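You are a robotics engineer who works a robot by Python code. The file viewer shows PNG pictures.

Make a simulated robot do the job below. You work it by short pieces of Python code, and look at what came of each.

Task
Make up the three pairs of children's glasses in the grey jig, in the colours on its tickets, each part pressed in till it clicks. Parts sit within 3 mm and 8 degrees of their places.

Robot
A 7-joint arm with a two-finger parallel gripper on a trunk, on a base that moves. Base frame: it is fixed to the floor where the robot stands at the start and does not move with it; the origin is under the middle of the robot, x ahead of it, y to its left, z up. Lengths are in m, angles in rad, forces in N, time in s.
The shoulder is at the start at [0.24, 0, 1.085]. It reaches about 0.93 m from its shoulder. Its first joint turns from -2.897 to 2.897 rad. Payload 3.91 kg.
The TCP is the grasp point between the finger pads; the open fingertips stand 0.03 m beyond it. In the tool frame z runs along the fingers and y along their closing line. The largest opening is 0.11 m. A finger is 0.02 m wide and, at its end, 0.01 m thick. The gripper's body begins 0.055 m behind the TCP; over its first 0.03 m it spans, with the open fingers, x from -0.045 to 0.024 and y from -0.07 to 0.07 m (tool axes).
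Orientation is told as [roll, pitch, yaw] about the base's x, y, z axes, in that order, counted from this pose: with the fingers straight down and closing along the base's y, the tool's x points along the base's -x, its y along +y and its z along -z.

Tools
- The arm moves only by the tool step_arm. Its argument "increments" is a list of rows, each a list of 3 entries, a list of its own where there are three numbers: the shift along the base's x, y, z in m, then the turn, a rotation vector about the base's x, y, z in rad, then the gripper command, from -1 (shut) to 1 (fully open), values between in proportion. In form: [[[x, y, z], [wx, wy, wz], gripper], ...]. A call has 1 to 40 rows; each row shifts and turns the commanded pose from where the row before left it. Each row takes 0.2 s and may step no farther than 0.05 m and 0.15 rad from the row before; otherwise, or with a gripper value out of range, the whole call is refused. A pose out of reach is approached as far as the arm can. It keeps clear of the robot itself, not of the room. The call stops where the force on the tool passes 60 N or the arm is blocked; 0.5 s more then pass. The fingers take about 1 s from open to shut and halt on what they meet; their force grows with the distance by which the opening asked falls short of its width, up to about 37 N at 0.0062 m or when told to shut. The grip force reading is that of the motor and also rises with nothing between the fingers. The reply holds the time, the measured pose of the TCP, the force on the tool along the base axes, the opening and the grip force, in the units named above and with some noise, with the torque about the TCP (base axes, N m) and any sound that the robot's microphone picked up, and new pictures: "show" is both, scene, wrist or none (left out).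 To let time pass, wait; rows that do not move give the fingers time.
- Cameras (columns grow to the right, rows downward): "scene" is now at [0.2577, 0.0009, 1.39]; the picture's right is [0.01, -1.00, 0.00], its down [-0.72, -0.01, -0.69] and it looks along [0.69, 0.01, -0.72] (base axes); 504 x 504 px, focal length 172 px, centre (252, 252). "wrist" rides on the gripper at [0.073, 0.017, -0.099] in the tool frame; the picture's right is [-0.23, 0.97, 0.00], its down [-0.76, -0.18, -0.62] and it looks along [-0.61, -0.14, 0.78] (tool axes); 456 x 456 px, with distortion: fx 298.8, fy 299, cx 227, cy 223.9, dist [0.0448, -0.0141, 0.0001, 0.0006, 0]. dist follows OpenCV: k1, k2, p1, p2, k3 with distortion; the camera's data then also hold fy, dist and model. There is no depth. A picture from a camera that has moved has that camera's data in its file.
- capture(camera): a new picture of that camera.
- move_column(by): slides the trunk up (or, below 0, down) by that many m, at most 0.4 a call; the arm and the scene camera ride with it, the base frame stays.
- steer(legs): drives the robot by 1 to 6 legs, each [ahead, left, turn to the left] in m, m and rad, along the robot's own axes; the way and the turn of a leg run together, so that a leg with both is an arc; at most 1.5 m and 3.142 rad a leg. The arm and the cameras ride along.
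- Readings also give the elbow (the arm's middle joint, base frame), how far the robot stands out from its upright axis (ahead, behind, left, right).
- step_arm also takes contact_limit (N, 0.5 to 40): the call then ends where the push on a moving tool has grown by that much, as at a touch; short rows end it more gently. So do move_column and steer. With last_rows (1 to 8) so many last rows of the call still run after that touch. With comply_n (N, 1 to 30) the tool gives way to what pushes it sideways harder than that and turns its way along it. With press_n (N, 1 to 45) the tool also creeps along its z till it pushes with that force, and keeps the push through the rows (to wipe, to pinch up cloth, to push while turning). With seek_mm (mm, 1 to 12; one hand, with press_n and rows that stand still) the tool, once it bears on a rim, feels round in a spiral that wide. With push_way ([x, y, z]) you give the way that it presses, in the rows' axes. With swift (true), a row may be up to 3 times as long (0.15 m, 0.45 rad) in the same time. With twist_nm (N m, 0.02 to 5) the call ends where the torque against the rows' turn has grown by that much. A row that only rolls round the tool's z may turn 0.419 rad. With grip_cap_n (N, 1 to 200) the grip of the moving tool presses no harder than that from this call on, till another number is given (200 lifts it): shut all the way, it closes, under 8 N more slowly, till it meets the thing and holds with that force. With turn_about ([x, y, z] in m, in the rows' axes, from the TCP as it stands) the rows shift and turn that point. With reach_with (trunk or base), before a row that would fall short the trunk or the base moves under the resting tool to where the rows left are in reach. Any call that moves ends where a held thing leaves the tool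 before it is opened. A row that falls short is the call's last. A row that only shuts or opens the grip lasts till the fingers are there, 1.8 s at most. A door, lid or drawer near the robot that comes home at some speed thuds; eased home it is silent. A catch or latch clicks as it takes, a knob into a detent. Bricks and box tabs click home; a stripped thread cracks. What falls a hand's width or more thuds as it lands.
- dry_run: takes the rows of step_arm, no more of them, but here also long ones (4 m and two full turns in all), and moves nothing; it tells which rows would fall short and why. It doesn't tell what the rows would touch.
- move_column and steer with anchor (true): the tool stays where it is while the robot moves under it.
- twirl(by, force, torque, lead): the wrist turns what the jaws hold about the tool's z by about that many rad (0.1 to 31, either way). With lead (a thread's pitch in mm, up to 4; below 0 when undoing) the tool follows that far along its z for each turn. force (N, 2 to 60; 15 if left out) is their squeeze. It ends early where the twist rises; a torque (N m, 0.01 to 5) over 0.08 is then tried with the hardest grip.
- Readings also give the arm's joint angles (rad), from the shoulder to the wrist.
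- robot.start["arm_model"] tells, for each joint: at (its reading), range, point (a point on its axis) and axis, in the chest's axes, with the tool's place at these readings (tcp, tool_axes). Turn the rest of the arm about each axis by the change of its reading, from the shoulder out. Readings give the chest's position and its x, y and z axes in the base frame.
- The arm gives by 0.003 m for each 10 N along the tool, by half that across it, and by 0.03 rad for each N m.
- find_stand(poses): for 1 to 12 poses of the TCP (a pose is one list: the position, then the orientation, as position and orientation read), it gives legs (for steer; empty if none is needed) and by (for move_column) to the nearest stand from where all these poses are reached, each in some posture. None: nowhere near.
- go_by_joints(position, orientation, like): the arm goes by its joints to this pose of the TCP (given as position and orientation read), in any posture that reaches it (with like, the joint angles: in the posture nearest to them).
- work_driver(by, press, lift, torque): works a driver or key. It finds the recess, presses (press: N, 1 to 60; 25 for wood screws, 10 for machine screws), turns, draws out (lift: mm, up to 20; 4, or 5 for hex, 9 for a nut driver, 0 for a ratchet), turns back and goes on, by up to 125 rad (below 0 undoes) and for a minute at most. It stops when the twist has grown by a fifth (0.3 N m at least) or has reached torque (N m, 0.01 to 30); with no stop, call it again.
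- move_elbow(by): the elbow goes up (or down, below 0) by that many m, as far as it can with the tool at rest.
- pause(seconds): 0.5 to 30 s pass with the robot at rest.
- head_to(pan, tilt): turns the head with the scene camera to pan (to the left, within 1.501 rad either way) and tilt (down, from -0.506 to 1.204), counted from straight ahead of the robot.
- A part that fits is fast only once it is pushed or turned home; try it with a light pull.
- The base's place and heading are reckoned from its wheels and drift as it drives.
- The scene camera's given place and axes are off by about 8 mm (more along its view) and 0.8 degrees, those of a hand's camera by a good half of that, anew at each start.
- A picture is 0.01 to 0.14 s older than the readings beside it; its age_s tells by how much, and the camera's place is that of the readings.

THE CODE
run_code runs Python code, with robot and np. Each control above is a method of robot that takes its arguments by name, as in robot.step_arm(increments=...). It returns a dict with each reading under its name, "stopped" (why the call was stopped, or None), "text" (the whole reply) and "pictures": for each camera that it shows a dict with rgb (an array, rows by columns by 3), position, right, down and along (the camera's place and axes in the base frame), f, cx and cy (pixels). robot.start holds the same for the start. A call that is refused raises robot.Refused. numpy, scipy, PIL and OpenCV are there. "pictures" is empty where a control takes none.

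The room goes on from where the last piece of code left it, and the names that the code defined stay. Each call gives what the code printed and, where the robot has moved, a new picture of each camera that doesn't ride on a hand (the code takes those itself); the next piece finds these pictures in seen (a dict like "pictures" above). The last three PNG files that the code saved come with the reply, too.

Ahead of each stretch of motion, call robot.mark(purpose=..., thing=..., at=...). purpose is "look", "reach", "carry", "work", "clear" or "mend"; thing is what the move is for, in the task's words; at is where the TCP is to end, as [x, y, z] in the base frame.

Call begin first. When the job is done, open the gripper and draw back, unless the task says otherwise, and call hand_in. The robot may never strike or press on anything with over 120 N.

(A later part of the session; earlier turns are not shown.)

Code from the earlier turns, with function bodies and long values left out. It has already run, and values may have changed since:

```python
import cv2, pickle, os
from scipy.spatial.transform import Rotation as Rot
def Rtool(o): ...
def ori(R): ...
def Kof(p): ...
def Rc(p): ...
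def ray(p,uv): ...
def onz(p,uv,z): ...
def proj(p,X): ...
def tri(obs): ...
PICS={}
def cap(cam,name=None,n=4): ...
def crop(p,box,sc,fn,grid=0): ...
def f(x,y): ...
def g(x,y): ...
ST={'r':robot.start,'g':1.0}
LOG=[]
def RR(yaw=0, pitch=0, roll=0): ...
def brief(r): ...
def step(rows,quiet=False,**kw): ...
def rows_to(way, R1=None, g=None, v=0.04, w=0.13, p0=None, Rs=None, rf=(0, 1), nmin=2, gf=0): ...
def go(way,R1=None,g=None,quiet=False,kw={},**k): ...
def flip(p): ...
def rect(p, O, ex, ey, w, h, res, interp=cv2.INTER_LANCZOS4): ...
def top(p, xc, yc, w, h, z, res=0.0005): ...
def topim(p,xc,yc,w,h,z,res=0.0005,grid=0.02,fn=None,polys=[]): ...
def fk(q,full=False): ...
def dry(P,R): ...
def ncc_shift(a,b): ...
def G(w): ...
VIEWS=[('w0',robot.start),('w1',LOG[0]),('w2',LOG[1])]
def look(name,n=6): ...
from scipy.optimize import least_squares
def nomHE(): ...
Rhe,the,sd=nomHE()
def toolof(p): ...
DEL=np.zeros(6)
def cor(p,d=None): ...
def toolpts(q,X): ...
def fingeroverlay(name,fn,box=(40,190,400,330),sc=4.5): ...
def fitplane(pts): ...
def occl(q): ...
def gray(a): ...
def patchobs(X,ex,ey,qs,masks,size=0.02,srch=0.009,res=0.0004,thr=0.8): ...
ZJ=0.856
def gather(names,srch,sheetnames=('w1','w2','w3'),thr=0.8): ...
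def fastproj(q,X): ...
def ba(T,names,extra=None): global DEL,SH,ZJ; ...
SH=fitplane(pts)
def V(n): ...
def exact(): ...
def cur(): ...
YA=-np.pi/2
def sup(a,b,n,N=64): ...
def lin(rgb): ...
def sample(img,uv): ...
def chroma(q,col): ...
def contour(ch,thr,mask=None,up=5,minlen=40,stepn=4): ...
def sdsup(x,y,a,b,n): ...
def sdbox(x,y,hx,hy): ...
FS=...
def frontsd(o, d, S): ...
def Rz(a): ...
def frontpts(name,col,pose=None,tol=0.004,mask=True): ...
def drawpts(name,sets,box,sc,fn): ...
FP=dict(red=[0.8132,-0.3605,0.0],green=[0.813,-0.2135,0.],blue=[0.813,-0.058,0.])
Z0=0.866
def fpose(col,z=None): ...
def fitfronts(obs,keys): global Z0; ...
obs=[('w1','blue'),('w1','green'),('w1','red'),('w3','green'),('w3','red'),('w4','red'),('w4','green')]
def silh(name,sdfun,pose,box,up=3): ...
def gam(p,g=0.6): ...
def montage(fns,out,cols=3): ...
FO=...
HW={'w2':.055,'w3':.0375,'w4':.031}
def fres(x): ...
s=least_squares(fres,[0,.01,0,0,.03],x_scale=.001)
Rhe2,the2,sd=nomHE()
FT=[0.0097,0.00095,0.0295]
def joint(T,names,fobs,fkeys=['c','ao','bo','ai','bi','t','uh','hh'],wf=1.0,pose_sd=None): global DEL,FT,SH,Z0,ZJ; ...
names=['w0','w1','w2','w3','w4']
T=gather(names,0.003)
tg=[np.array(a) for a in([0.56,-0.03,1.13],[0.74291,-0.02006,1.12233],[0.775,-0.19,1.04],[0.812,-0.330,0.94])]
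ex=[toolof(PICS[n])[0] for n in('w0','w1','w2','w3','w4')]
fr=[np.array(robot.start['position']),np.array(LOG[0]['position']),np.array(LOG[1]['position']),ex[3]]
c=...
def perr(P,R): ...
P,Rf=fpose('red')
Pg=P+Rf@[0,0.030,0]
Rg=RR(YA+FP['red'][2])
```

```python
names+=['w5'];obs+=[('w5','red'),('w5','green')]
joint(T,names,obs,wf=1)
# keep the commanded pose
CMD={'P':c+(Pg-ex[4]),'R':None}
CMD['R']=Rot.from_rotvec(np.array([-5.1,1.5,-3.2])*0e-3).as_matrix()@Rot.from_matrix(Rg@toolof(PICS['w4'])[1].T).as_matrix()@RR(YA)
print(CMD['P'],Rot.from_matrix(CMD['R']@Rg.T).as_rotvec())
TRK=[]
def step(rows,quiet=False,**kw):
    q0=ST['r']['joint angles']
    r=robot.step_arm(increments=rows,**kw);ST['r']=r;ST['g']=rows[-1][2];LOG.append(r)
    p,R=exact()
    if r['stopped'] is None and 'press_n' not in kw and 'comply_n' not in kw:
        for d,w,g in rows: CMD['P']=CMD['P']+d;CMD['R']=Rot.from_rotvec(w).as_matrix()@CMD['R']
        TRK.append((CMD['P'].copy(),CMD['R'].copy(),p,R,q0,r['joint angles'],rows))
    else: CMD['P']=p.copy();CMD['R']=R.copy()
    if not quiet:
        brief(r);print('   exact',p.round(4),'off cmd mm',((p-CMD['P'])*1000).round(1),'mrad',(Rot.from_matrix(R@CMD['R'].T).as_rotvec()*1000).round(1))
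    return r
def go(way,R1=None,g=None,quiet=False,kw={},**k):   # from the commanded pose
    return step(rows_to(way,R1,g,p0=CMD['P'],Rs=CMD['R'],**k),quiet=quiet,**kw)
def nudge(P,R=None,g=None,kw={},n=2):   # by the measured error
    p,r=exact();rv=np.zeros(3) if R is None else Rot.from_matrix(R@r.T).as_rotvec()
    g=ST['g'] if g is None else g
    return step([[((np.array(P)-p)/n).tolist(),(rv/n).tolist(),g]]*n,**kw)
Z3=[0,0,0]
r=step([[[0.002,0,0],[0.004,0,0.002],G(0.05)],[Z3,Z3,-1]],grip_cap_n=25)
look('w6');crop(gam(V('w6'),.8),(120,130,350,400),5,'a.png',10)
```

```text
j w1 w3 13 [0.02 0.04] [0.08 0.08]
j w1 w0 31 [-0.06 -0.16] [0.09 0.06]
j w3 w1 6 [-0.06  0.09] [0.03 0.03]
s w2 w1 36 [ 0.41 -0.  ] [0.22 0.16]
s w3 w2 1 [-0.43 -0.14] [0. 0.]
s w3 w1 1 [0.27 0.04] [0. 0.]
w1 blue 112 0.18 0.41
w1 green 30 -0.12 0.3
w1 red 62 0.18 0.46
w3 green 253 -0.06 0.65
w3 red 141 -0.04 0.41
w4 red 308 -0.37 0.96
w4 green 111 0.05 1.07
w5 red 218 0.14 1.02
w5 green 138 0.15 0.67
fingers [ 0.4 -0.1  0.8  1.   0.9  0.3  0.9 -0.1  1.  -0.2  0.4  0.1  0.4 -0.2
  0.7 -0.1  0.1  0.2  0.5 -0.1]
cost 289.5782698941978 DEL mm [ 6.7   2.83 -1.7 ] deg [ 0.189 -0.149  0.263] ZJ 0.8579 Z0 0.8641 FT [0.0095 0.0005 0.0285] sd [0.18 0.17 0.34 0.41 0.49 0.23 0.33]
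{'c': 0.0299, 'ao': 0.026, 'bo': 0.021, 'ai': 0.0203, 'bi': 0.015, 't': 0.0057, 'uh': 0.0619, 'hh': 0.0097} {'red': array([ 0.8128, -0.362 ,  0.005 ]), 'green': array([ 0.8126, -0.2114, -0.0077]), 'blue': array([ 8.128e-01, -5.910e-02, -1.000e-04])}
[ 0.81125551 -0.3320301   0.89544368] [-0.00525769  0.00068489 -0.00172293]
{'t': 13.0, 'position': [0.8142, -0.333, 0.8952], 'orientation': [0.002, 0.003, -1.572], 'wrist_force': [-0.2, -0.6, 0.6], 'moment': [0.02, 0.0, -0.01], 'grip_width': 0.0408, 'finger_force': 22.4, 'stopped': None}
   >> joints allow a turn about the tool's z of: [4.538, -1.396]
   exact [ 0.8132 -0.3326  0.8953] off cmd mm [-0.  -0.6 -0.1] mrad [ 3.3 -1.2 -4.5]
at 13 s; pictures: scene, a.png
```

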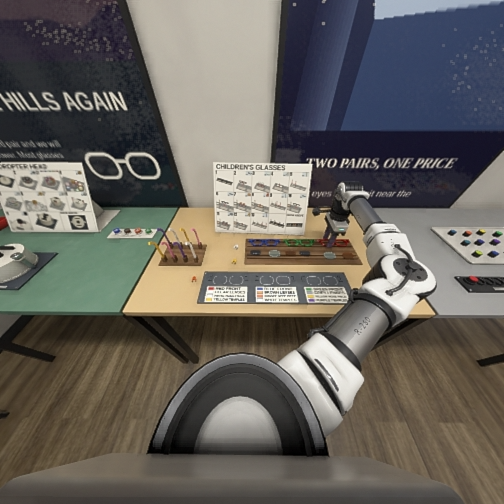

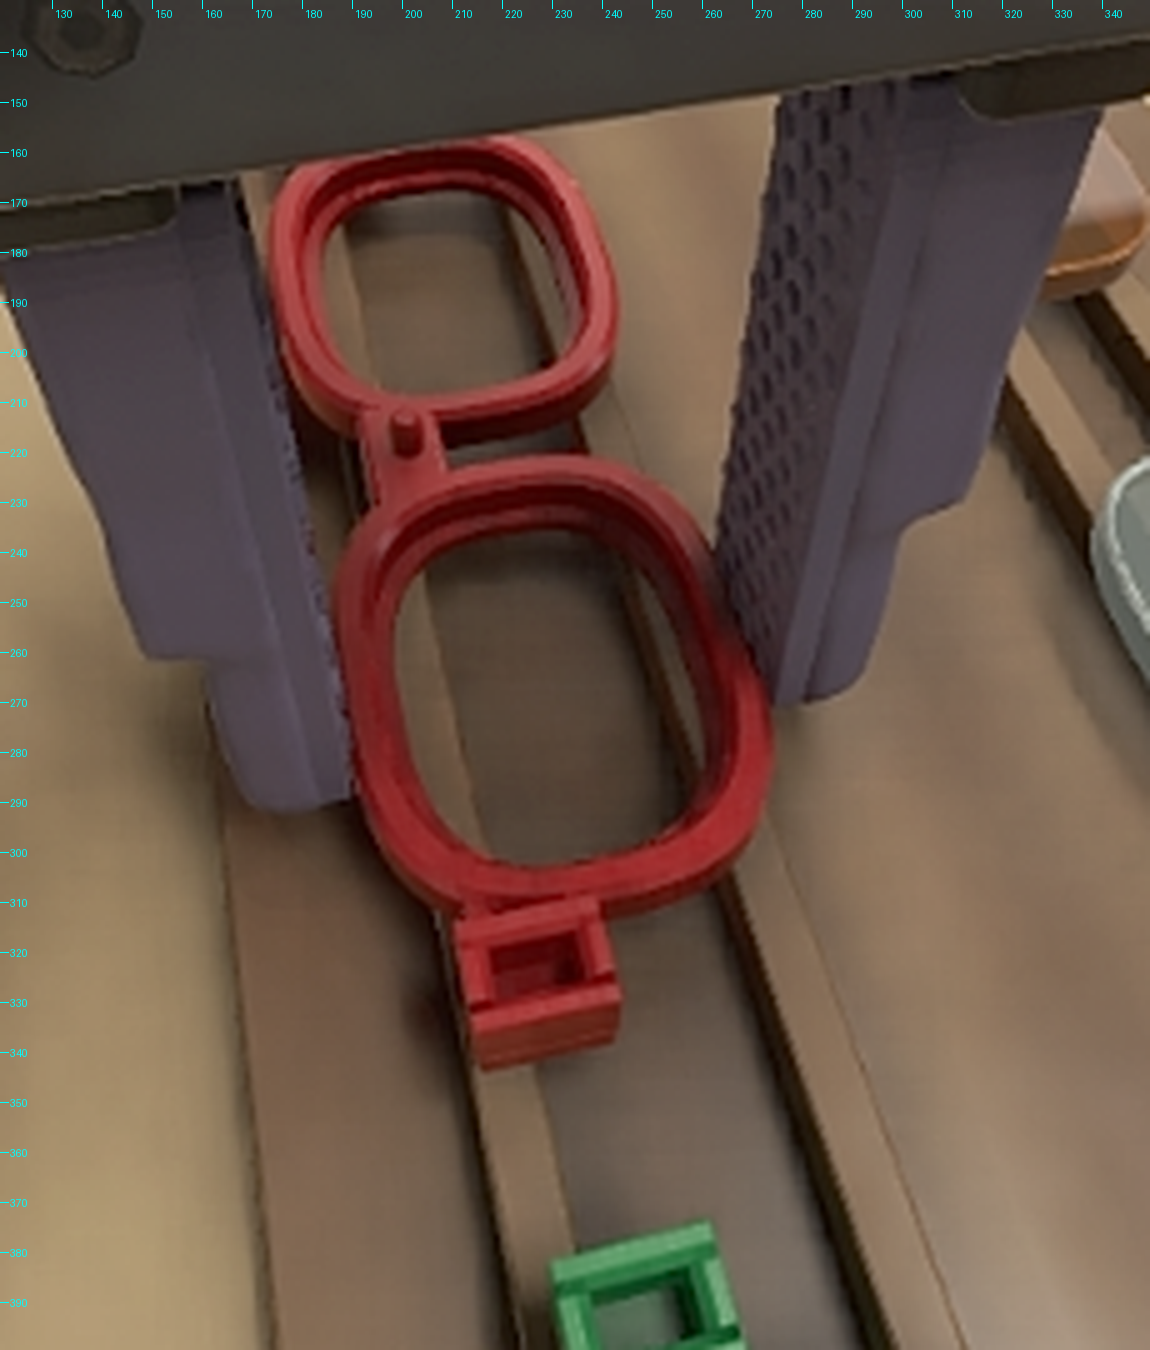

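```python
for n,r in VIEWS:
    P,R=toolof(PICS[n]);Pk,Rk=fk(r['joint angles']);Pk=Pk+np.array([0.1392,0.0009,r['chest position'][2]])
    print(n,'read-cam',((r['position']-P)*1000).round(1),(Rot.from_matrix(Rtool(r['orientation'])@R.T).as_rotvec()*1000).round(1),'fk-cam',((Pk-P)*1000).round(1),(Rot.from_matrix(Rk@R.T).as_rotvec()*1000).round(1),r['chest position'],r['robot x, y, heading'])
def fitpose(name,col,pose,free=(0,1,5),tol=0.003,mask=True,verbose=True):
    P0,R0_=pose;q=cor(PICS[name])
    for tl in (tol,0.0012):
        uv=frontpts(name,col,(P0,R0_),tl,mask);d=ray(q,uv);dist=np.linalg.norm(q['position']-P0)
        def un(x):
            v=np.zeros(6);v[list(free)]=x;return P0+v[:3],Rot.from_rotvec(v[3:]).as_matrix()@R0_
        def res(x):
            P,R=un(x);return frontsd((q['position']-P)@R,d@R,FS)/dist*299
        s=least_squares(res,np.zeros(len(free)),loss='cauchy',f_scale=0.4,x_scale=0.001);P0,R0_=un(s.x)
    if verbose: print(name,col,P0.round(4),Rot.from_matrix(R0_).as_rotvec().round(4),len(uv),'mad',(1.48*np.median(abs(s.fun))).round(2))
    return P0,R0_
joint(T,names[:5],obs[:7],wf=1)
for n in('w3','w4','w5','w6'):
    fitpose(n,'red',fpose('red'));fitpose(n,'red',fpose('red'),(0,1,2,5));fitpose(n,'green',fpose('green'),(0,1))
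```

```text
w0 read-cam [ 1.   0.1 -0. ] [1.1 1.3 0.2] fk-cam [-1.   1.3  0.2] [2.  0.1 1.4] [0.1392, 0.0009, 1.0844] [0.0011, -0.0003, 0.001]
w1 read-cam [-0.   0.3 -0.2] [0.  0.3 0.1] fk-cam [-0.5  1.3 -0.7] [0.8 1.5 2. ] [0.1392, 0.001, 1.0849] [0.0011, -0.0003, 0.001]
w2 read-cam [ 0.  -0.8 -0.9] [ 1.6 -2.6 -0.2] fk-cam [-0.6  0.  -0.1] [ 1.1 -3.1  0.4] [0.1392, 0.0009, 1.0849] [0.0011, -0.0003, 0.001]
w3 read-cam [0.2 0.3 0.9] [1.2 1.5 1.1] fk-cam [-1.2  2.2  0.9] [ 0.8 -1.2  2. ] [0.1408, 0.0003, 1.083] [0.0011, -0.0003, 0.001]
w4 read-cam [ 0.  -0.7  0.5] [ 0.7 -0.3  0.1] fk-cam [-1.   1.9  0.6] [0.4 0.3 1.3] [0.1408, 0.0003, 1.083] [0.0011, -0.0003, 0.001]
w5 read-cam [ 0.4 -0.1  0.1] [ 0.1 -2.5  2.8] fk-cam [-0.   1.3  0.4] [ 2.2 -2.9  3.1] [0.1408, 0.0003, 1.083] [0.0011, -0.0003, 0.001]
w6 read-cam [ 1.  -0.4 -0.1] [ 1.  -1.5  0.7] fk-cam [0.1 1.2 0. ] [ 2.2 -0.8  2.2] [0.1408, 0.0003, 1.083] [0.0011, -0.0003, 0.001]
j w1 w3 13 [0.   0.06] [0.05 0.04]
j w1 w0 31 [-0.06 -0.21] [0.07 0.08]
j w3 w1 6 [-0.06  0.08] [0.02 0.03]
s w2 w1 36 [0.34 0.04] [0.18 0.17]
s w3 w2 1 [-0.28 -0.14] [0. 0.]
s w3 w1 1 [0.15 0.07] [0. 0.]
w1 blue 111 0.19 0.43
w1 green 32 -0.1 0.49
w1 red 51 0.18 0.39
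w3 green 252 -0.01 0.41
w3 red 139 0.02 0.49
w4 red 317 -0.15 0.49
w4 green 111 0.04 0.24
fingers [-0.3  0.   0.2  1.1  0.4  0.2  0.5 -0.1  0.3 -0.1 -0.1  0.1 -0.1 -0.2
  0.  -0.1 -0.4  0.2  0.  -0.2]
cost 125.79050526492205 DEL mm [ 6.72  2.24 -2.16] deg [ 0.081 -0.118  0.232] ZJ 0.8578 Z0 0.8633 FT [0.0095 0.0005 0.0282] sd [0.22 0.14 0.4  0.39 0.65 0.24 0.35]
{'c': 0.03, 'ao': 0.0261, 'bo': 0.021, 'ai': 0.0203, 'bi': 0.0152, 't': 0.0061, 'uh': 0.0622, 'hh': 0.0097} {'red': array([ 0.8129, -0.3626,  0.0028]), 'green': array([ 0.8128, -0.2113, -0.0038]), 'blue': array([ 0.8132, -0.0587, -0.0019])}
w3 red [ 0.8132 -0.3623  0.8633] [0.     0.     0.0039] 416 mad 0.32
w3 red [ 0.8132 -0.3633  0.8624] [0.     0.     0.0039] 419 mad 0.33
w3 green [ 0.8128 -0.2109  0.8633] [ 0.      0.     -0.0038] 758 mad 0.29
w4 red [ 0.8129 -0.3626  0.8633] [0.     0.     0.0014] 908 mad 0.46
w4 red [ 0.8128 -0.363   0.8627] [0.     0.     0.0014] 906 mad 0.42
w4 green [ 0.8128 -0.2115  0.8633] [ 0.      0.     -0.0038] 330 mad 0.18
w5 red [ 0.8114 -0.3626  0.8633] [0.     0.     0.0011] 943 mad 0.62
w5 red [ 0.8113 -0.3632  0.8625] [0.    0.    0.002] 932 mad 0.51
w5 green [ 0.8116 -0.2113  0.8633] [ 0.      0.     -0.0038] 426 mad 0.27
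w6 red [ 0.8126 -0.363   0.8633] [ 0.      0.     -0.0128] 667 mad 0.57
w6 red [ 0.8126 -0.3628  0.8636] [ 0.      0.     -0.0129] 670 mad 0.56
w6 green [ 0.8116 -0.2111  0.8633] [ 0.      0.     -0.0038] 428 mad 0.29
at 13 s; pictures: none, as the robot has not moved
```

```python
JS=dict(a=0.0243,b=0.0188,n=2.8,c=0.030)
def ridgepts(q,C,nrm,srch,res=0.0001,minc=12,mask=None,sign=1):
    # C: points, nrm: normals (3D); find the bright line along each normal
    t=np.arange(-srch,srch+1e-9,res);X=C[:,None,:]+t[None,:,None]*nrm[:,None,:]
    uv=fastproj(q,X.reshape(-1,3)).reshape(len(C),len(t),2)
    img=q['rgb'].astype(np.float32).min(2)*sign;v=sample(img,uv)
    from scipy.ndimage import gaussian_filter1d as gf
    s=gf(v,0.0003/res,axis=1)-gf(v,0.0012/res,axis=1);k=s.argmax(1);i=np.arange(len(C))
    ok=(s[i,k]>minc)&(k>2)&(k<len(t)-3)&(uv.min((1,2))>1)&(uv.max((1,2))<454)
    u=uv[i,k]
    if mask is not None:
        ui=uv.clip(0,455).round().astype(int);ok&=~mask[ui[...,1],ui[...,0]].any(1)
    return u[ok]
def outl(pose,S,z,N=90):
    C=[];Nn=[]
    for s in(1,-1):
        c=sup(S['a'],S['b'],S['n'],N);t=np.roll(c,-1,0)-np.roll(c,1,0);n=np.c_[t[:,1],-t[:,0]];n/=np.linalg.norm(n,axis=1)[:,None]
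        C.append(np.c_[c+[0,s*S['c']],np.zeros(N)]);Nn.append(np.c_[n,np.zeros(N)])
    R=Rz(pose[2]);return np.vstack(C)@R.T+[pose[0],pose[1],z],np.vstack(Nn)@R.T
def fitnest(name,pose,z=None,mask=None,free=(),srch=0.004,verbose=True):
    q=cor(PICS[name]);z=ZJ if z is None else z;pose=np.array(pose,float);S=dict(JS)
    m=occl(q) if mask is None else (occl(q)|mask)
    for sr in(srch,0.0015):
        C,N=outl(pose,S,z);uv=ridgepts(q,C,N,sr,mask=m,minc=8);X=onz(q,uv,z)
        def res(x):
            S2=dict(S);S2.update(zip(free,x[3:]));Y=(X-[x[0],x[1],z])@Rz(x[2]);return sdsup(Y[:,0],abs(Y[:,1])-S2['c'],S2['a'],S2['b'],S2['n'])*1000
        s=least_squares(res,np.r_[pose,[S[k] for k in free]],loss='cauchy',f_scale=0.2,x_scale=[.001,.001,.01]+[1 if k=='n' else .001 for k in free]);pose=s.x[:3];S.update(zip(free,s.x[3:]))
    if verbose: print(name,'nest',pose.round(4),len(uv),'mad',(1.48*np.median(abs(s.fun))).round(2),{k:round(S[k],4) for k in free})
    return pose
NEST=[fitnest('w1',[0.6175,0.0785-0.17*i,0.004],free=('a','b','n','c')) for i in range(3)]
fitnest('w0',NEST[0]);fitnest('w3',NEST[2]);fitnest('w3',NEST[1])
def inhand(name,pose):
    q=cor(PICS[name]);return q['R'].T@(pose[0]-q['P']),q['R'].T@pose[1]
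def toolfor(H,P,R):
    Rt=R@H[1].T;return P-Rt@H[0],Rt
H=inhand('w6',fitpose('w6','red',fpose('red')));print(H[0])
Pt,Rt=toolfor(H,np.array([NEST[0][0],NEST[0][1],ZJ+0.013]),Rz(NEST[0][2]));print(Pt,ori(Rt))
robot.mark(purpose='carry',thing='red front',at=(Pt-[0,0,0.013]).round(4).tolist())
p0=CMD['P']
r=go([p0+[0,0,0.045],Pt+[0.02,-0.04,0.035],Pt],Rt)
look('w7');crop(gam(V('w7'),.8),(100,130,380,456),4.2,'a.png',10)
```

```text
w1 nest [0.6195 0.0792 0.0014] 178 mad 0.14 {'a': np.float64(0.0239), 'b': np.float64(0.0184), 'n': np.float64(2.8062), 'c': np.float64(0.03)}
w1 nest [ 0.6198 -0.091   0.0036] 175 mad 0.14 {'a': np.float64(0.024), 'b': np.float64(0.0185), 'n': np.float64(2.7798), 'c': np.float64(0.03)}
code18:12: RuntimeWarning: invalid value encountered in power
  X=abs(x)/b+1e-9;Y=abs(y)/a+1e-9;F=(X**n+Y**n)**(1/n)
w1 nest [ 6.201e-01 -2.614e-01 -2.000e-04] 145 mad 0.12 {'a': np.float64(0.0239), 'b': np.float64(0.0184), 'n': np.float64(2.8736), 'c': np.float64(0.0301)}
w0 nest [0.6201 0.0794 0.0057] 87 mad 0.4 {}
w3 nest [ 0.6204 -0.2615  0.0022] 104 mad 0.36 {}
w3 nest [ 0.6183 -0.0909  0.041 ] 67 mad 0.19 {}
w6 red [ 0.8126 -0.363   0.8633] [ 0.      0.     -0.0128] 667 mad 0.57
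[-0.03043695 -0.00053918  0.03192414]
[0.6196688  0.10954626 0.90278942] [ 5.16717153e-04  2.01076439e-03 -1.55850314e+00]
{'t': 16.5, 'position': [0.6196, 0.1084, 0.9026], 'orientation': [-0.003, 0.007, -1.564], 'wrist_force': [-0.3, 0.3, 0.2], 'moment': [0.0, 0.0, -0.02], 'grip_width': 0.0408, 'finger_force': 21.3, 'stopped': None}
   >> joints allow a turn about the tool's z of: [3.316, -2.793]
   exact [0.6187 0.108  0.9023] off cmd mm [-1.  -1.6 -0.5] mrad [ 3.7  3.8 -6.9]
at 16 s; pictures: scene, a.png
```

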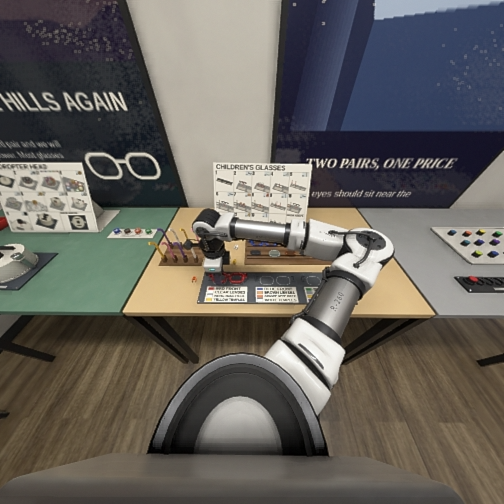

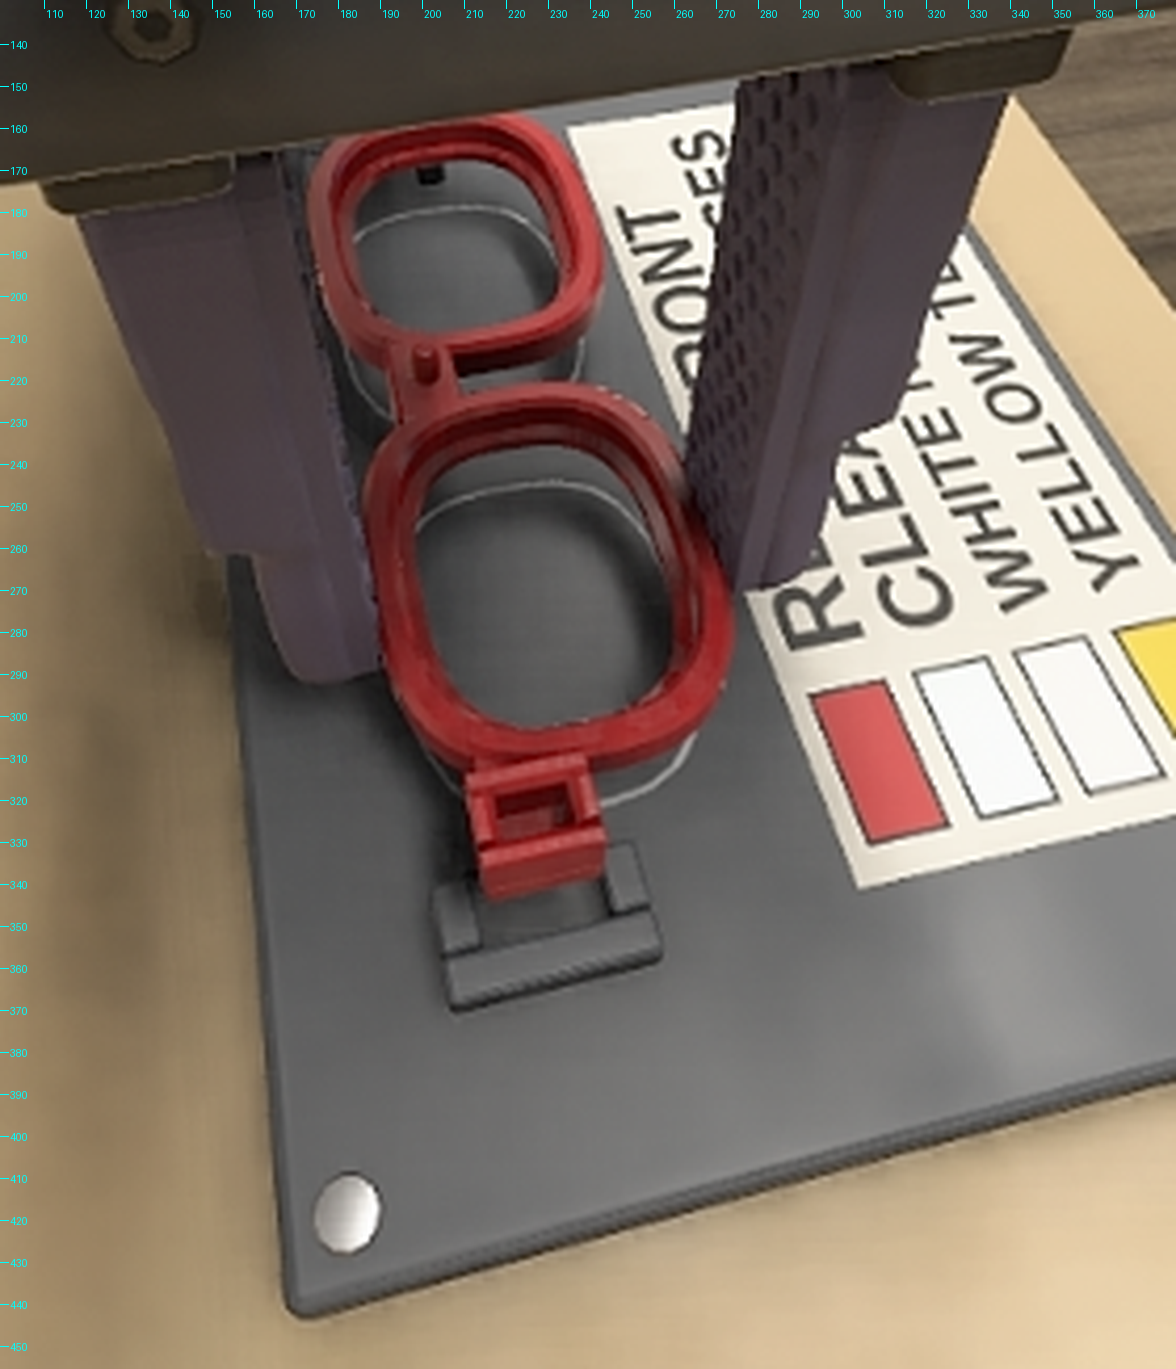

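```python
JS.update(a=0.024,b=0.0185,n=2.8,c=0.030)
JYAW=0.0018
NEST=[np.array([0.6198,-0.0910,JYAW])+np.r_[(Rz(JYAW)@[0,0.1702*(1-i),0])[:2],0] for i in range(3)];print(NEST)
def cor(p,d=None,fix=None):
    d=DEL if d is None else d
    P,R=toolof(p);fx=p.get('fix',np.zeros(6)) if fix is None else fix
    P=P+fx[:3];R=Rot.from_rotvec(fx[3:]).as_matrix()@R
    q=dict(p);q['position']=P+R@(the+d[:3]);M=R@Rot.from_rotvec(d[3:]).as_matrix()@Rhe
    q['right'],q['down'],q['along']=M.T;q['P']=P;q['R']=R;return q
def satmask(q,thr=35,dil=5):
    a=q['rgb'].astype(int);m=((a.max(2)-a.min(2))>thr).astype(np.uint8);return cv2.dilate(m,np.ones((dil,dil),np.uint8))
def ticketpts(name,ref='w1',extra=None,thr=0.85):
    qs={n:cor(PICS[n]) for n in(name,ref)};masks={n:occl(q) for n,q in qs.items()}
    if extra is not None: masks[name]=masks[name]|extra
    X=[];U=[]
    cand=[(x,y) for x in np.arange(0.545,0.593,0.008) for y in np.arange(-0.33,0.16,0.008)]+[(0.6485,0.1645),(0.538,0.1655)]
    for x,y in cand:
        if np.hypot(x-qs[name]['P'][0],y-qs[name]['P'][1])>0.14: continue
        o=patchobs(np.array([x,y,ZJ]),[0,-1,0],[-1,0,0],qs,masks,size=0.014,srch=0.003,res=0.0003,thr=thr)
        if o: X.append(onz(qs[ref],o[ref],ZJ)[0]);U.append(o[name])
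    return np.array(X).reshape(-1,3),np.array(U).reshape(-1,2)
def reloc(name,nests=(0,),ref='w1',extra=None,more=None):
    p=PICS[name];p['fix']=np.zeros(6);X,U=ticketpts(name,ref,extra)
    for sr in (0.003,0.0012):
        q=cor(p);m=occl(q)
        if extra is not None: m=m|extra
        uvs=[]
        for i in nests:
            C,N=outl(NEST[i],JS,ZJ);uv=ridgepts(q,C,N,sr,mask=None,minc=8);ui=uv.round().astype(int)
            uvs.append(uv[(m|satmask(q,35,3))[ui[:,1],ui[:,0]]==0])
        def res(x,det=False):
            q=cor(p,fix=x);out=[]
            if len(X): out.append((fastproj(q,X)-U).ravel()/0.4/max(1,np.sqrt(len(X)/12)))
            for i,uv in zip(nests,uvs):
                if not len(uv): continue
                Y=(onz(q,uv,ZJ)-[NEST[i][0],NEST[i][1],ZJ])@Rz(JYAW)
                out.append(sdsup(Y[:,0],abs(Y[:,1])-JS['c'],JS['a'],JS['b'],JS['n'])/0.00015/max(1,np.sqrt(len(uv)/30)))
            if more: out.append(more(q))
            if det: print('  n',[len(o) for o in out],'mad',[round(float(1.48*np.median(abs(o))),2) for o in out])
            return np.concatenate(out+[x[:3]/0.001,x[3:]/0.003])
        s=least_squares(res,p['fix'],loss='cauchy',f_scale=1.5,x_scale=0.001);p['fix']=s.x
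    res(s.x,True);print(name,'fix mm',(s.x[:3]*1000).round(2),'mrad',(s.x[3:]*1000).round(1))
reloc('w7',(0,))
q=cor(PICS['w7']);pose=(q['P']+q['R']@H[0],q['R']@H[1])
a=fitpose('w7','red',pose,(0,1,5));b=fitpose('w7','red',pose,(0,1,2,3,5));print(inhand('w7',a)[0],inhand('w7',b)[0],H[0])
def rectpoly(c,hx,hy,R=np.eye(3)): return np.array([[hx,hy,0],[hx,-hy,0],[-hx,-hy,0],[-hx,hy,0],[hx,hy,0]])@R.T+c
N0=np.r_[NEST[0][:2],ZJ]
topim(V('w7'),0.62,0.085,0.17,0.08,ZJ+0.003,res=0.0001,grid=0.01,fn='a.png',polys=[rectpoly(N0+Rz(JYAW)@[0.008,s*0.0622,0],0.0064,0.0049) for s in(1,-1)])
topim(V('w1'),0.62,0.085,0.17,0.08,ZJ+0.003,res=0.0001,grid=0.01,fn='b.png',polys=[rectpoly(N0+Rz(JYAW)@[0.008,s*0.0622,0],0.0064,0.0049) for s in(1,-1)])
```

```text
[array([0.61949364, 0.07919972, 0.0018    ]), array([ 0.6198, -0.091 ,  0.0018]), array([ 0.62010636, -0.26119972,  0.0018    ])]
  n [42, 80] mad [0.43, 0.53]
w7 fix mm [0.61 0.47 0.1 ] mrad [-0.7 -6.4 -0.7]
w7 red [0.6191 0.0784 0.8703] [ 0.0031 -0.0025 -0.0061] 624 mad 0.78
w7 red [0.6189 0.0775 0.8692] [-0.017  -0.0026 -0.0053] 623 mad 0.6
[-0.03016701 -0.00040915  0.03192591] [-0.0310501  -0.00061962  0.03307431] [-0.03043695 -0.00053918  0.03192414]
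at 16 s; pictures: a.png, b.png
```

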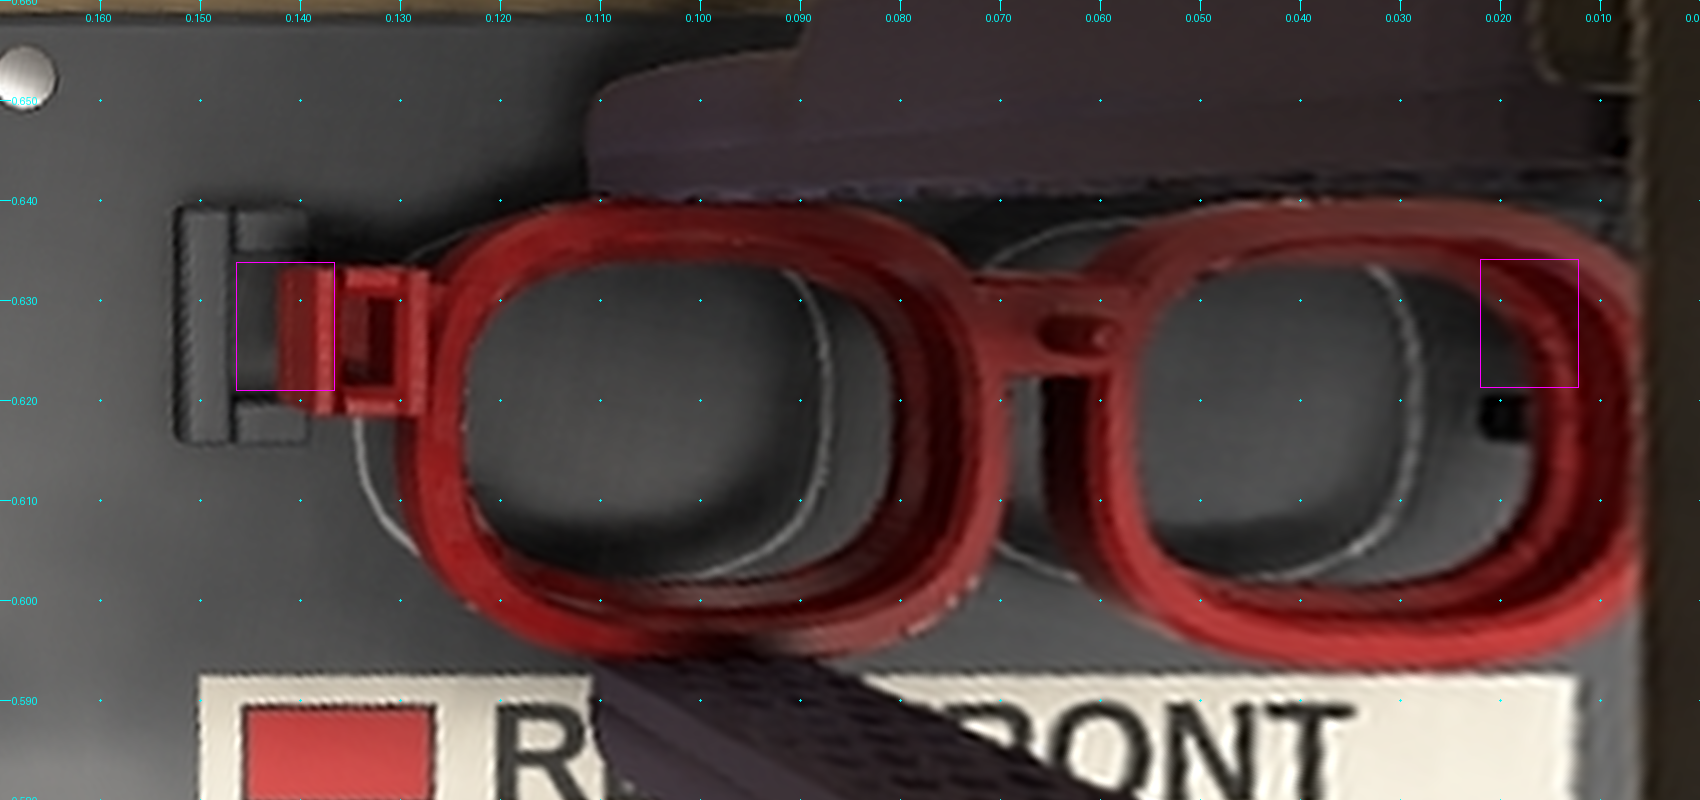

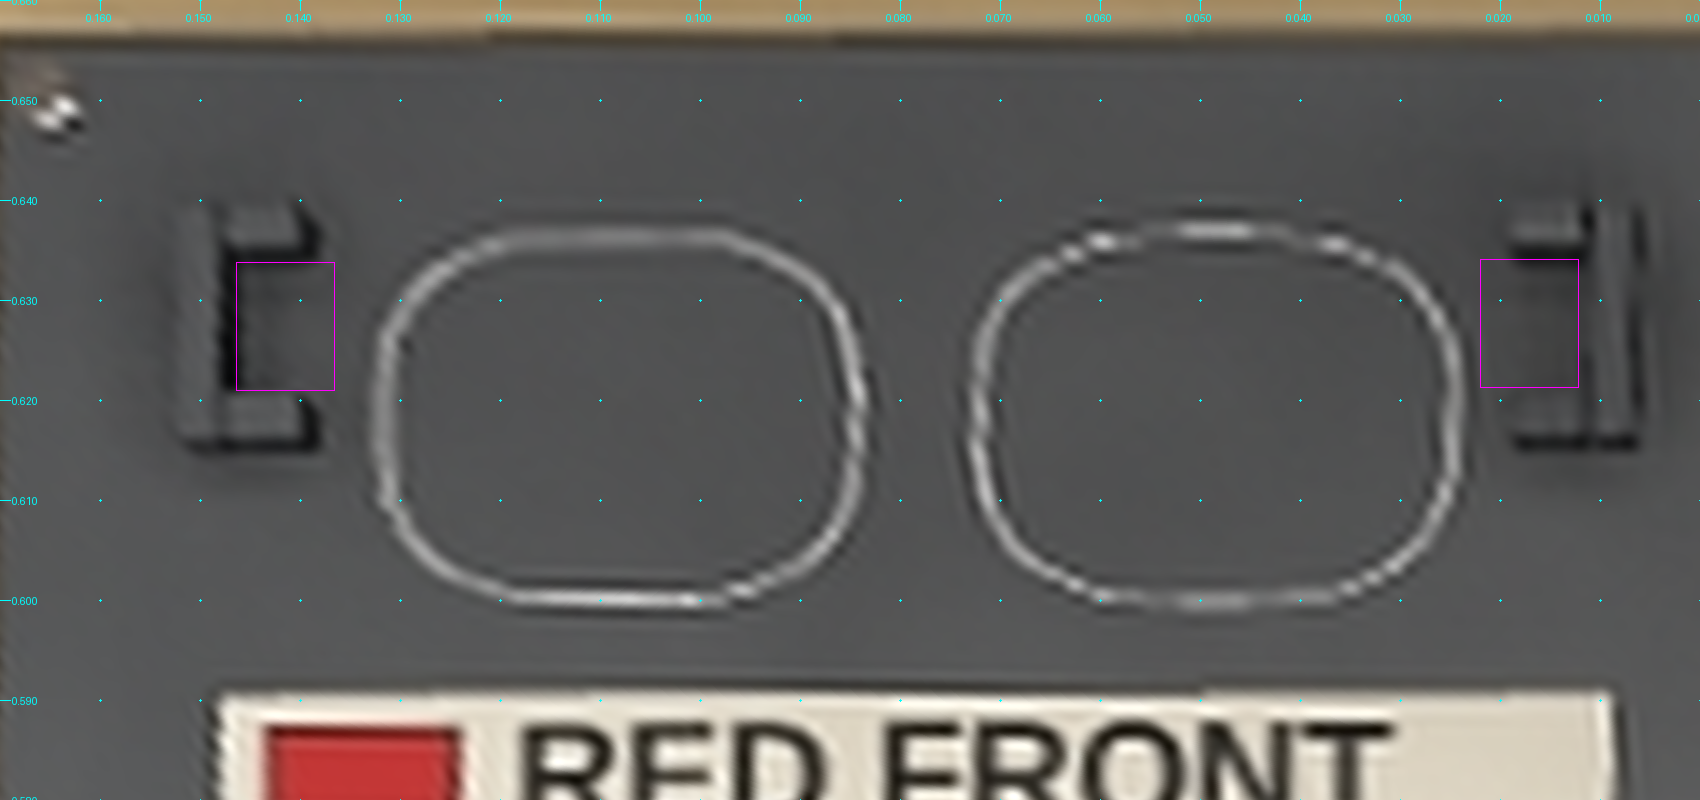

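```python
def shift(dP,dR=None,about=None,n=2,g=None,kw={},quiet=False):
    # move the commanded pose: shift dP of the point 'about' (offset from the TCP) and turn dR
    dR=np.zeros(3) if dR is None else np.array(dR,float);dP=np.array(dP,float)
    if about is not None: dP=dP+about-Rot.from_rotvec(dR).apply(about)
    g=ST['g'] if g is None else g
    return step([[(dP/n).tolist(),(dR/n).tolist(),g]]*n,quiet=quiet,**kw)
def frontcheck(name,col,i,H):
    reloc(name,(i,));q=cor(PICS[name]);pose=(q['P']+q['R']@H[0],q['R']@H[1])
    P,R=fitpose(name,col,pose,(0,1,5))
    dP=np.r_[NEST[i][:2],ZJ]-P;dR=Rot.from_matrix(Rz(JYAW)@R.T).as_rotvec()
    print('to go mm',(dP*1000).round(2),'mrad',(dR*1000).round(1));return dP,dR,P-q['P']
dP,dR,ab=frontcheck('w7','red',0,H)
shift([dP[0],dP[1],-0.0055],dR*[0.5,0.5,1],ab)
look('w8');dP,dR,ab=frontcheck('w8','red',0,H)
crop(gam(V('w8'),.8),(150,140,310,380),5.5,'a.png',10)
```

```text
n [42, 80] mad [0.43, 0.53]
w7 fix mm [0.61 0.47 0.1 ] mrad [-0.7 -6.4 -0.7]
w7 red [0.6191 0.0784 0.8703] [ 0.0031 -0.0025 -0.0061] 624 mad 0.78
to go mm [  0.4    0.79 -12.53] mrad [-3.1  2.5  7.9]
{'t': 17.4, 'position': [0.6198, 0.109, 0.8984], 'orientation': [-0.002, 0.007, -1.553], 'wrist_force': [-0.6, -0.7, -0.9], 'moment': [0.01, -0.04, 0.01], 'grip_width': 0.0408, 'finger_force': 21.5, 'stopped': None}
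   >> joints allow a turn about the tool's z of: [3.142, -2.793]
   exact [0.62   0.1088 0.8966] off cmd mm [ 0.1 -1.6 -0.6] mrad [ 6.   1.8 -6.3]
  n [40, 52] mad [0.32, 0.67]
w8 fix mm [0.47 0.34 0.62] mrad [-0.1 -2.3 -0.2]
w8 red [0.6205 0.0791 0.8651] [0.0043 0.0008 0.0045] 619 mad 0.82
to go mm [-0.99  0.06 -7.35] mrad [-4.3 -0.8 -2.7]
at 17 s; pictures: scene, a.png
```

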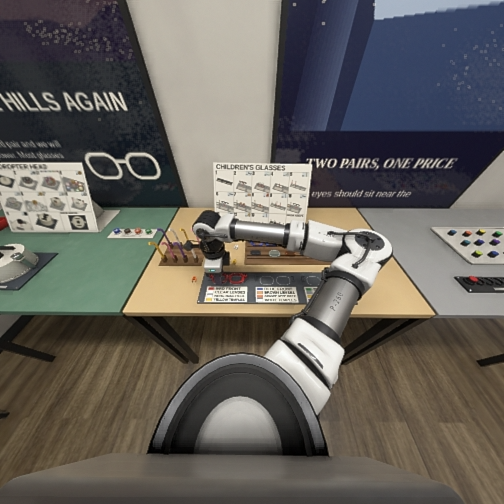

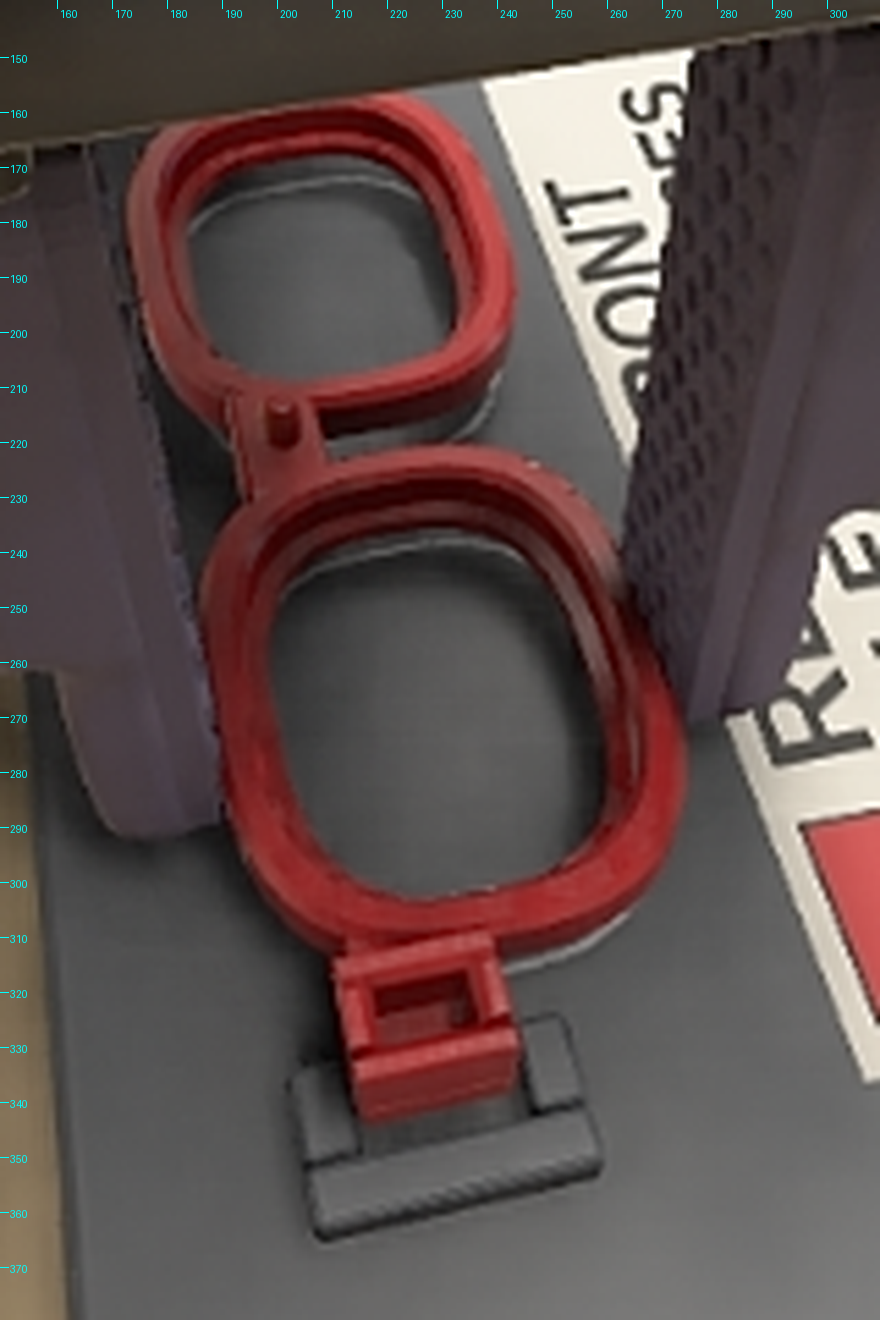

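```python
robot.mark(purpose='work',thing='red front',at=[0.6195,0.109,0.889])
rows=[[[-0.0008,0,-0.001],[-0.002,0,-0.001],-1]]+[[[0,0,-0.002],Z3,-1]]*6
r=step(rows,contact_limit=12)
look('w9');dP,dR,ab=frontcheck('w9','red',0,H)
crop(gam(V('w9'),.8),(150,140,310,380),5.5,'a.png',10)
```

```text
{'t': 18.9, 'position': [0.6194, 0.1083, 0.8905], 'orientation': [-0.001, 0.007, -1.554], 'wrist_force': [0.2, -0.9, 8.7], 'moment': [0.02, 0.06, 0.02], 'grip_width': 0.0408, 'finger_force': 21.5, 'stopped': None}
   >> joints allow a turn about the tool's z of: [3.142, -2.793]
   exact [0.6192 0.1081 0.8883] off cmd mm [ 0.1 -2.3  4.1] mrad [ 9.1  0.3 -3.4]
  n [40, 6] mad [0.82, 1.39]
w9 fix mm [-1.2   0.32 -0.03] mrad [-21.8  -0.3  -7.4]
w9 red [0.6179 0.078  0.8568] [-0.0162  0.0012  0.0011] 561 mad 0.7
to go mm [1.62 1.15 0.99] mrad [16.2 -1.2  0.7]
at 19 s; pictures: scene, a.png
```

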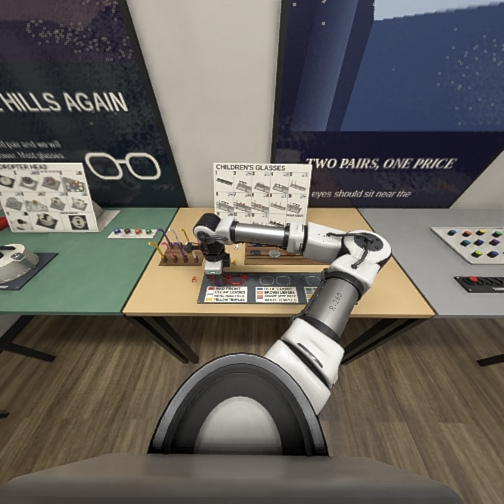

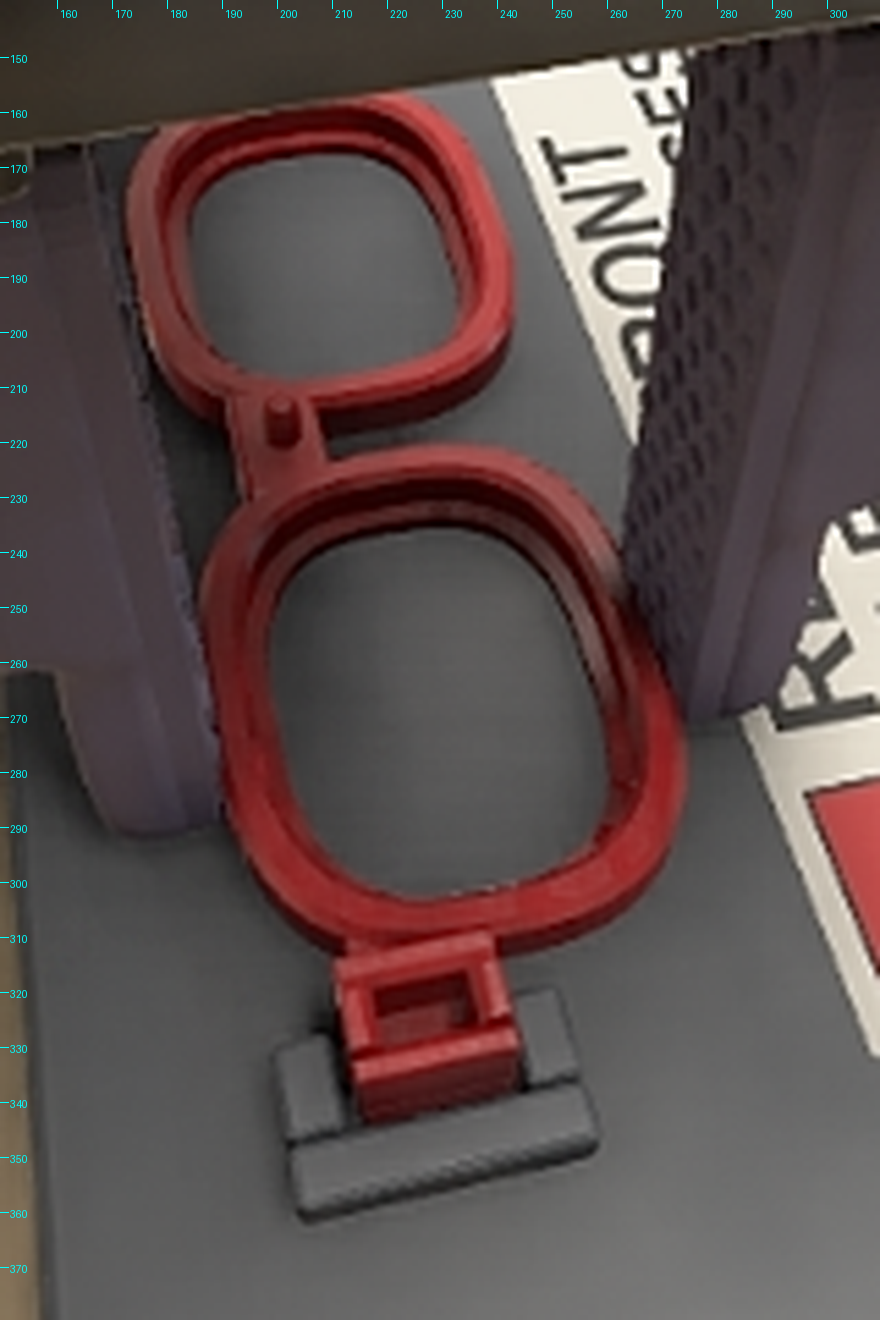

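```python
r=step([[[0,0,-0.002],Z3,-1]]*3+[[Z3,Z3,-1]]*2)
print(r['text'])
look('w10')
crop(gam(V('w10'),.8),(150,140,310,380),5.5,'a.png',10)
```

```text
{'t': 20.0, 'position': [0.6193, 0.1083, 0.8902], 'orientation': [0.005, 0.007, -1.557], 'wrist_force': [-0.6, -1.6, 23.8], 'moment': [-0.05, 0.0, -0.03], 'grip_width': 0.0408, 'finger_force': 21.6, 'stopped': None}
   >> mean force: [-0.86, -2.05, 23.95]
   >> joints allow a turn about the tool's z of: [3.142, -2.793]
   exact [0.6191 0.1081 0.8881] off cmd mm [ 0.1 -2.3  9.9] mrad [10.1 -3.1 -5.4]
t: 20.0
position: [0.6193, 0.1083, 0.8902]
orientation: [0.005, 0.007, -1.557]
wrist_force: [-0.6, -1.6, 23.8]
mean force: [-0.86, -2.05, 23.95]
moment: [-0.05, 0.0, -0.03]
grip_width: 0.0408
finger_force: 21.6
joint angles: [0.815, 1.635, -1.576, 2.182, -1.52, 1.522, -0.22]
elbow: [0.5129, -0.24, 1.1046]
joints allow a turn about the tool's z of: [3.142, -2.793]
trunk travel left (down, up): [-0.6, 0.082]
robot x, y, heading: [0.0011, -0.0003, 0.001]
stands out: [0.675, 0.34, 0.34, 0.34]
chest position: [0.1385, -0.0004, 1.0838]
chest axes: [[1.0, 0.0, 0.0016], [0.0, 1.0, 0.0004], [-0.0016, -0.0004, 1.0]]
head pan, tilt: [0.01, 0.805]
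at 20 s; pictures: scene, a.png
```

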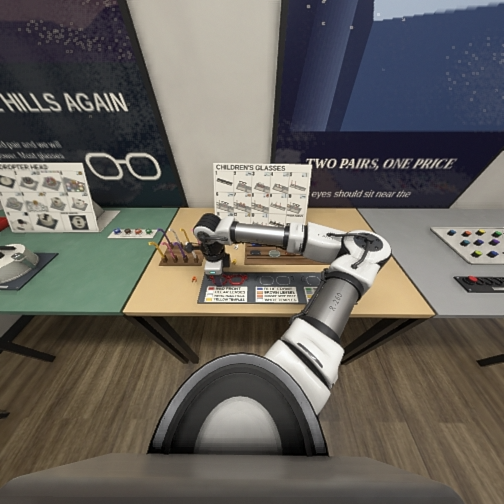

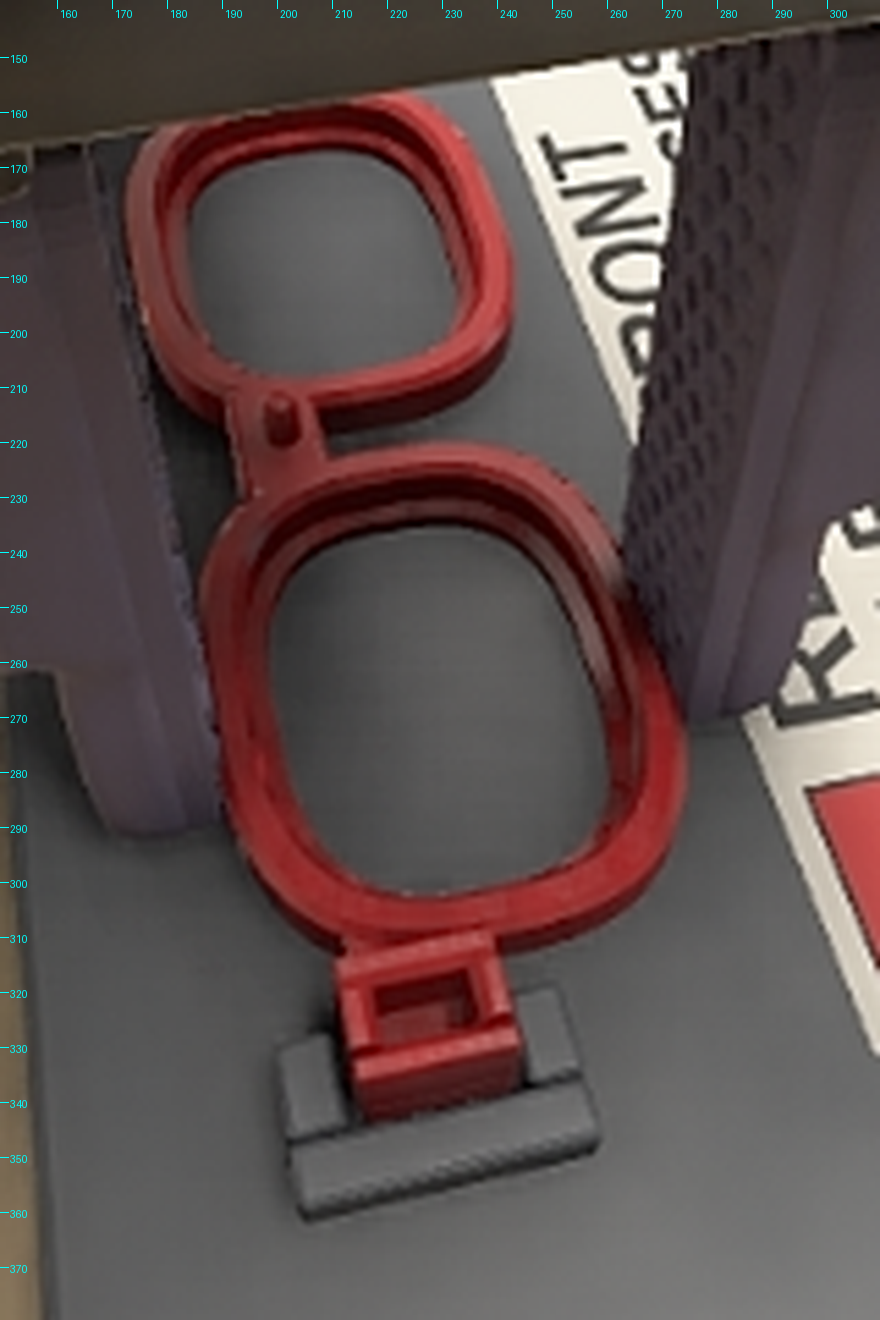

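```python
robot.mark(purpose='clear',thing='red front',at=[0.6195,0.10,0.94])
step([[[0,0,0.005],Z3,-1],[[0,0,0.0045],Z3,-1],[Z3,Z3,G(0.052)]],quiet=True)
r=go([CMD['P']+[0,0,0.02],[0.63,0.085,0.94]],RR(YA),v=0.025)
look('w11')
crop(gam(V('w11'),.8),(120,150,330,456),4.4,'a.png',10)
crop(gam(V('w4'),.8),(305,245,390,330),12,'b.png',5)
crop(gam(V('w1'),.8),(200,250,380,285),9,'c.png',5)
```

```text
{'t': 22.4, 'position': [0.6296, 0.0836, 0.9418], 'orientation': [0.004, 0.001, -1.572], 'wrist_force': [-0.6, -0.1, 0.1], 'moment': [0.03, -0.04, 0.0], 'grip_width': 0.0517, 'finger_force': 0.0, 'stopped': None}
   >> joints allow a turn about the tool's z of: [3.316, -2.618]
   exact [0.6295 0.0835 0.941 ] off cmd mm [-0.5 -1.5  1. ] mrad [-0.8 -2.  -4.8]
at 22 s; pictures: scene, a.png, b.png, c.png
```

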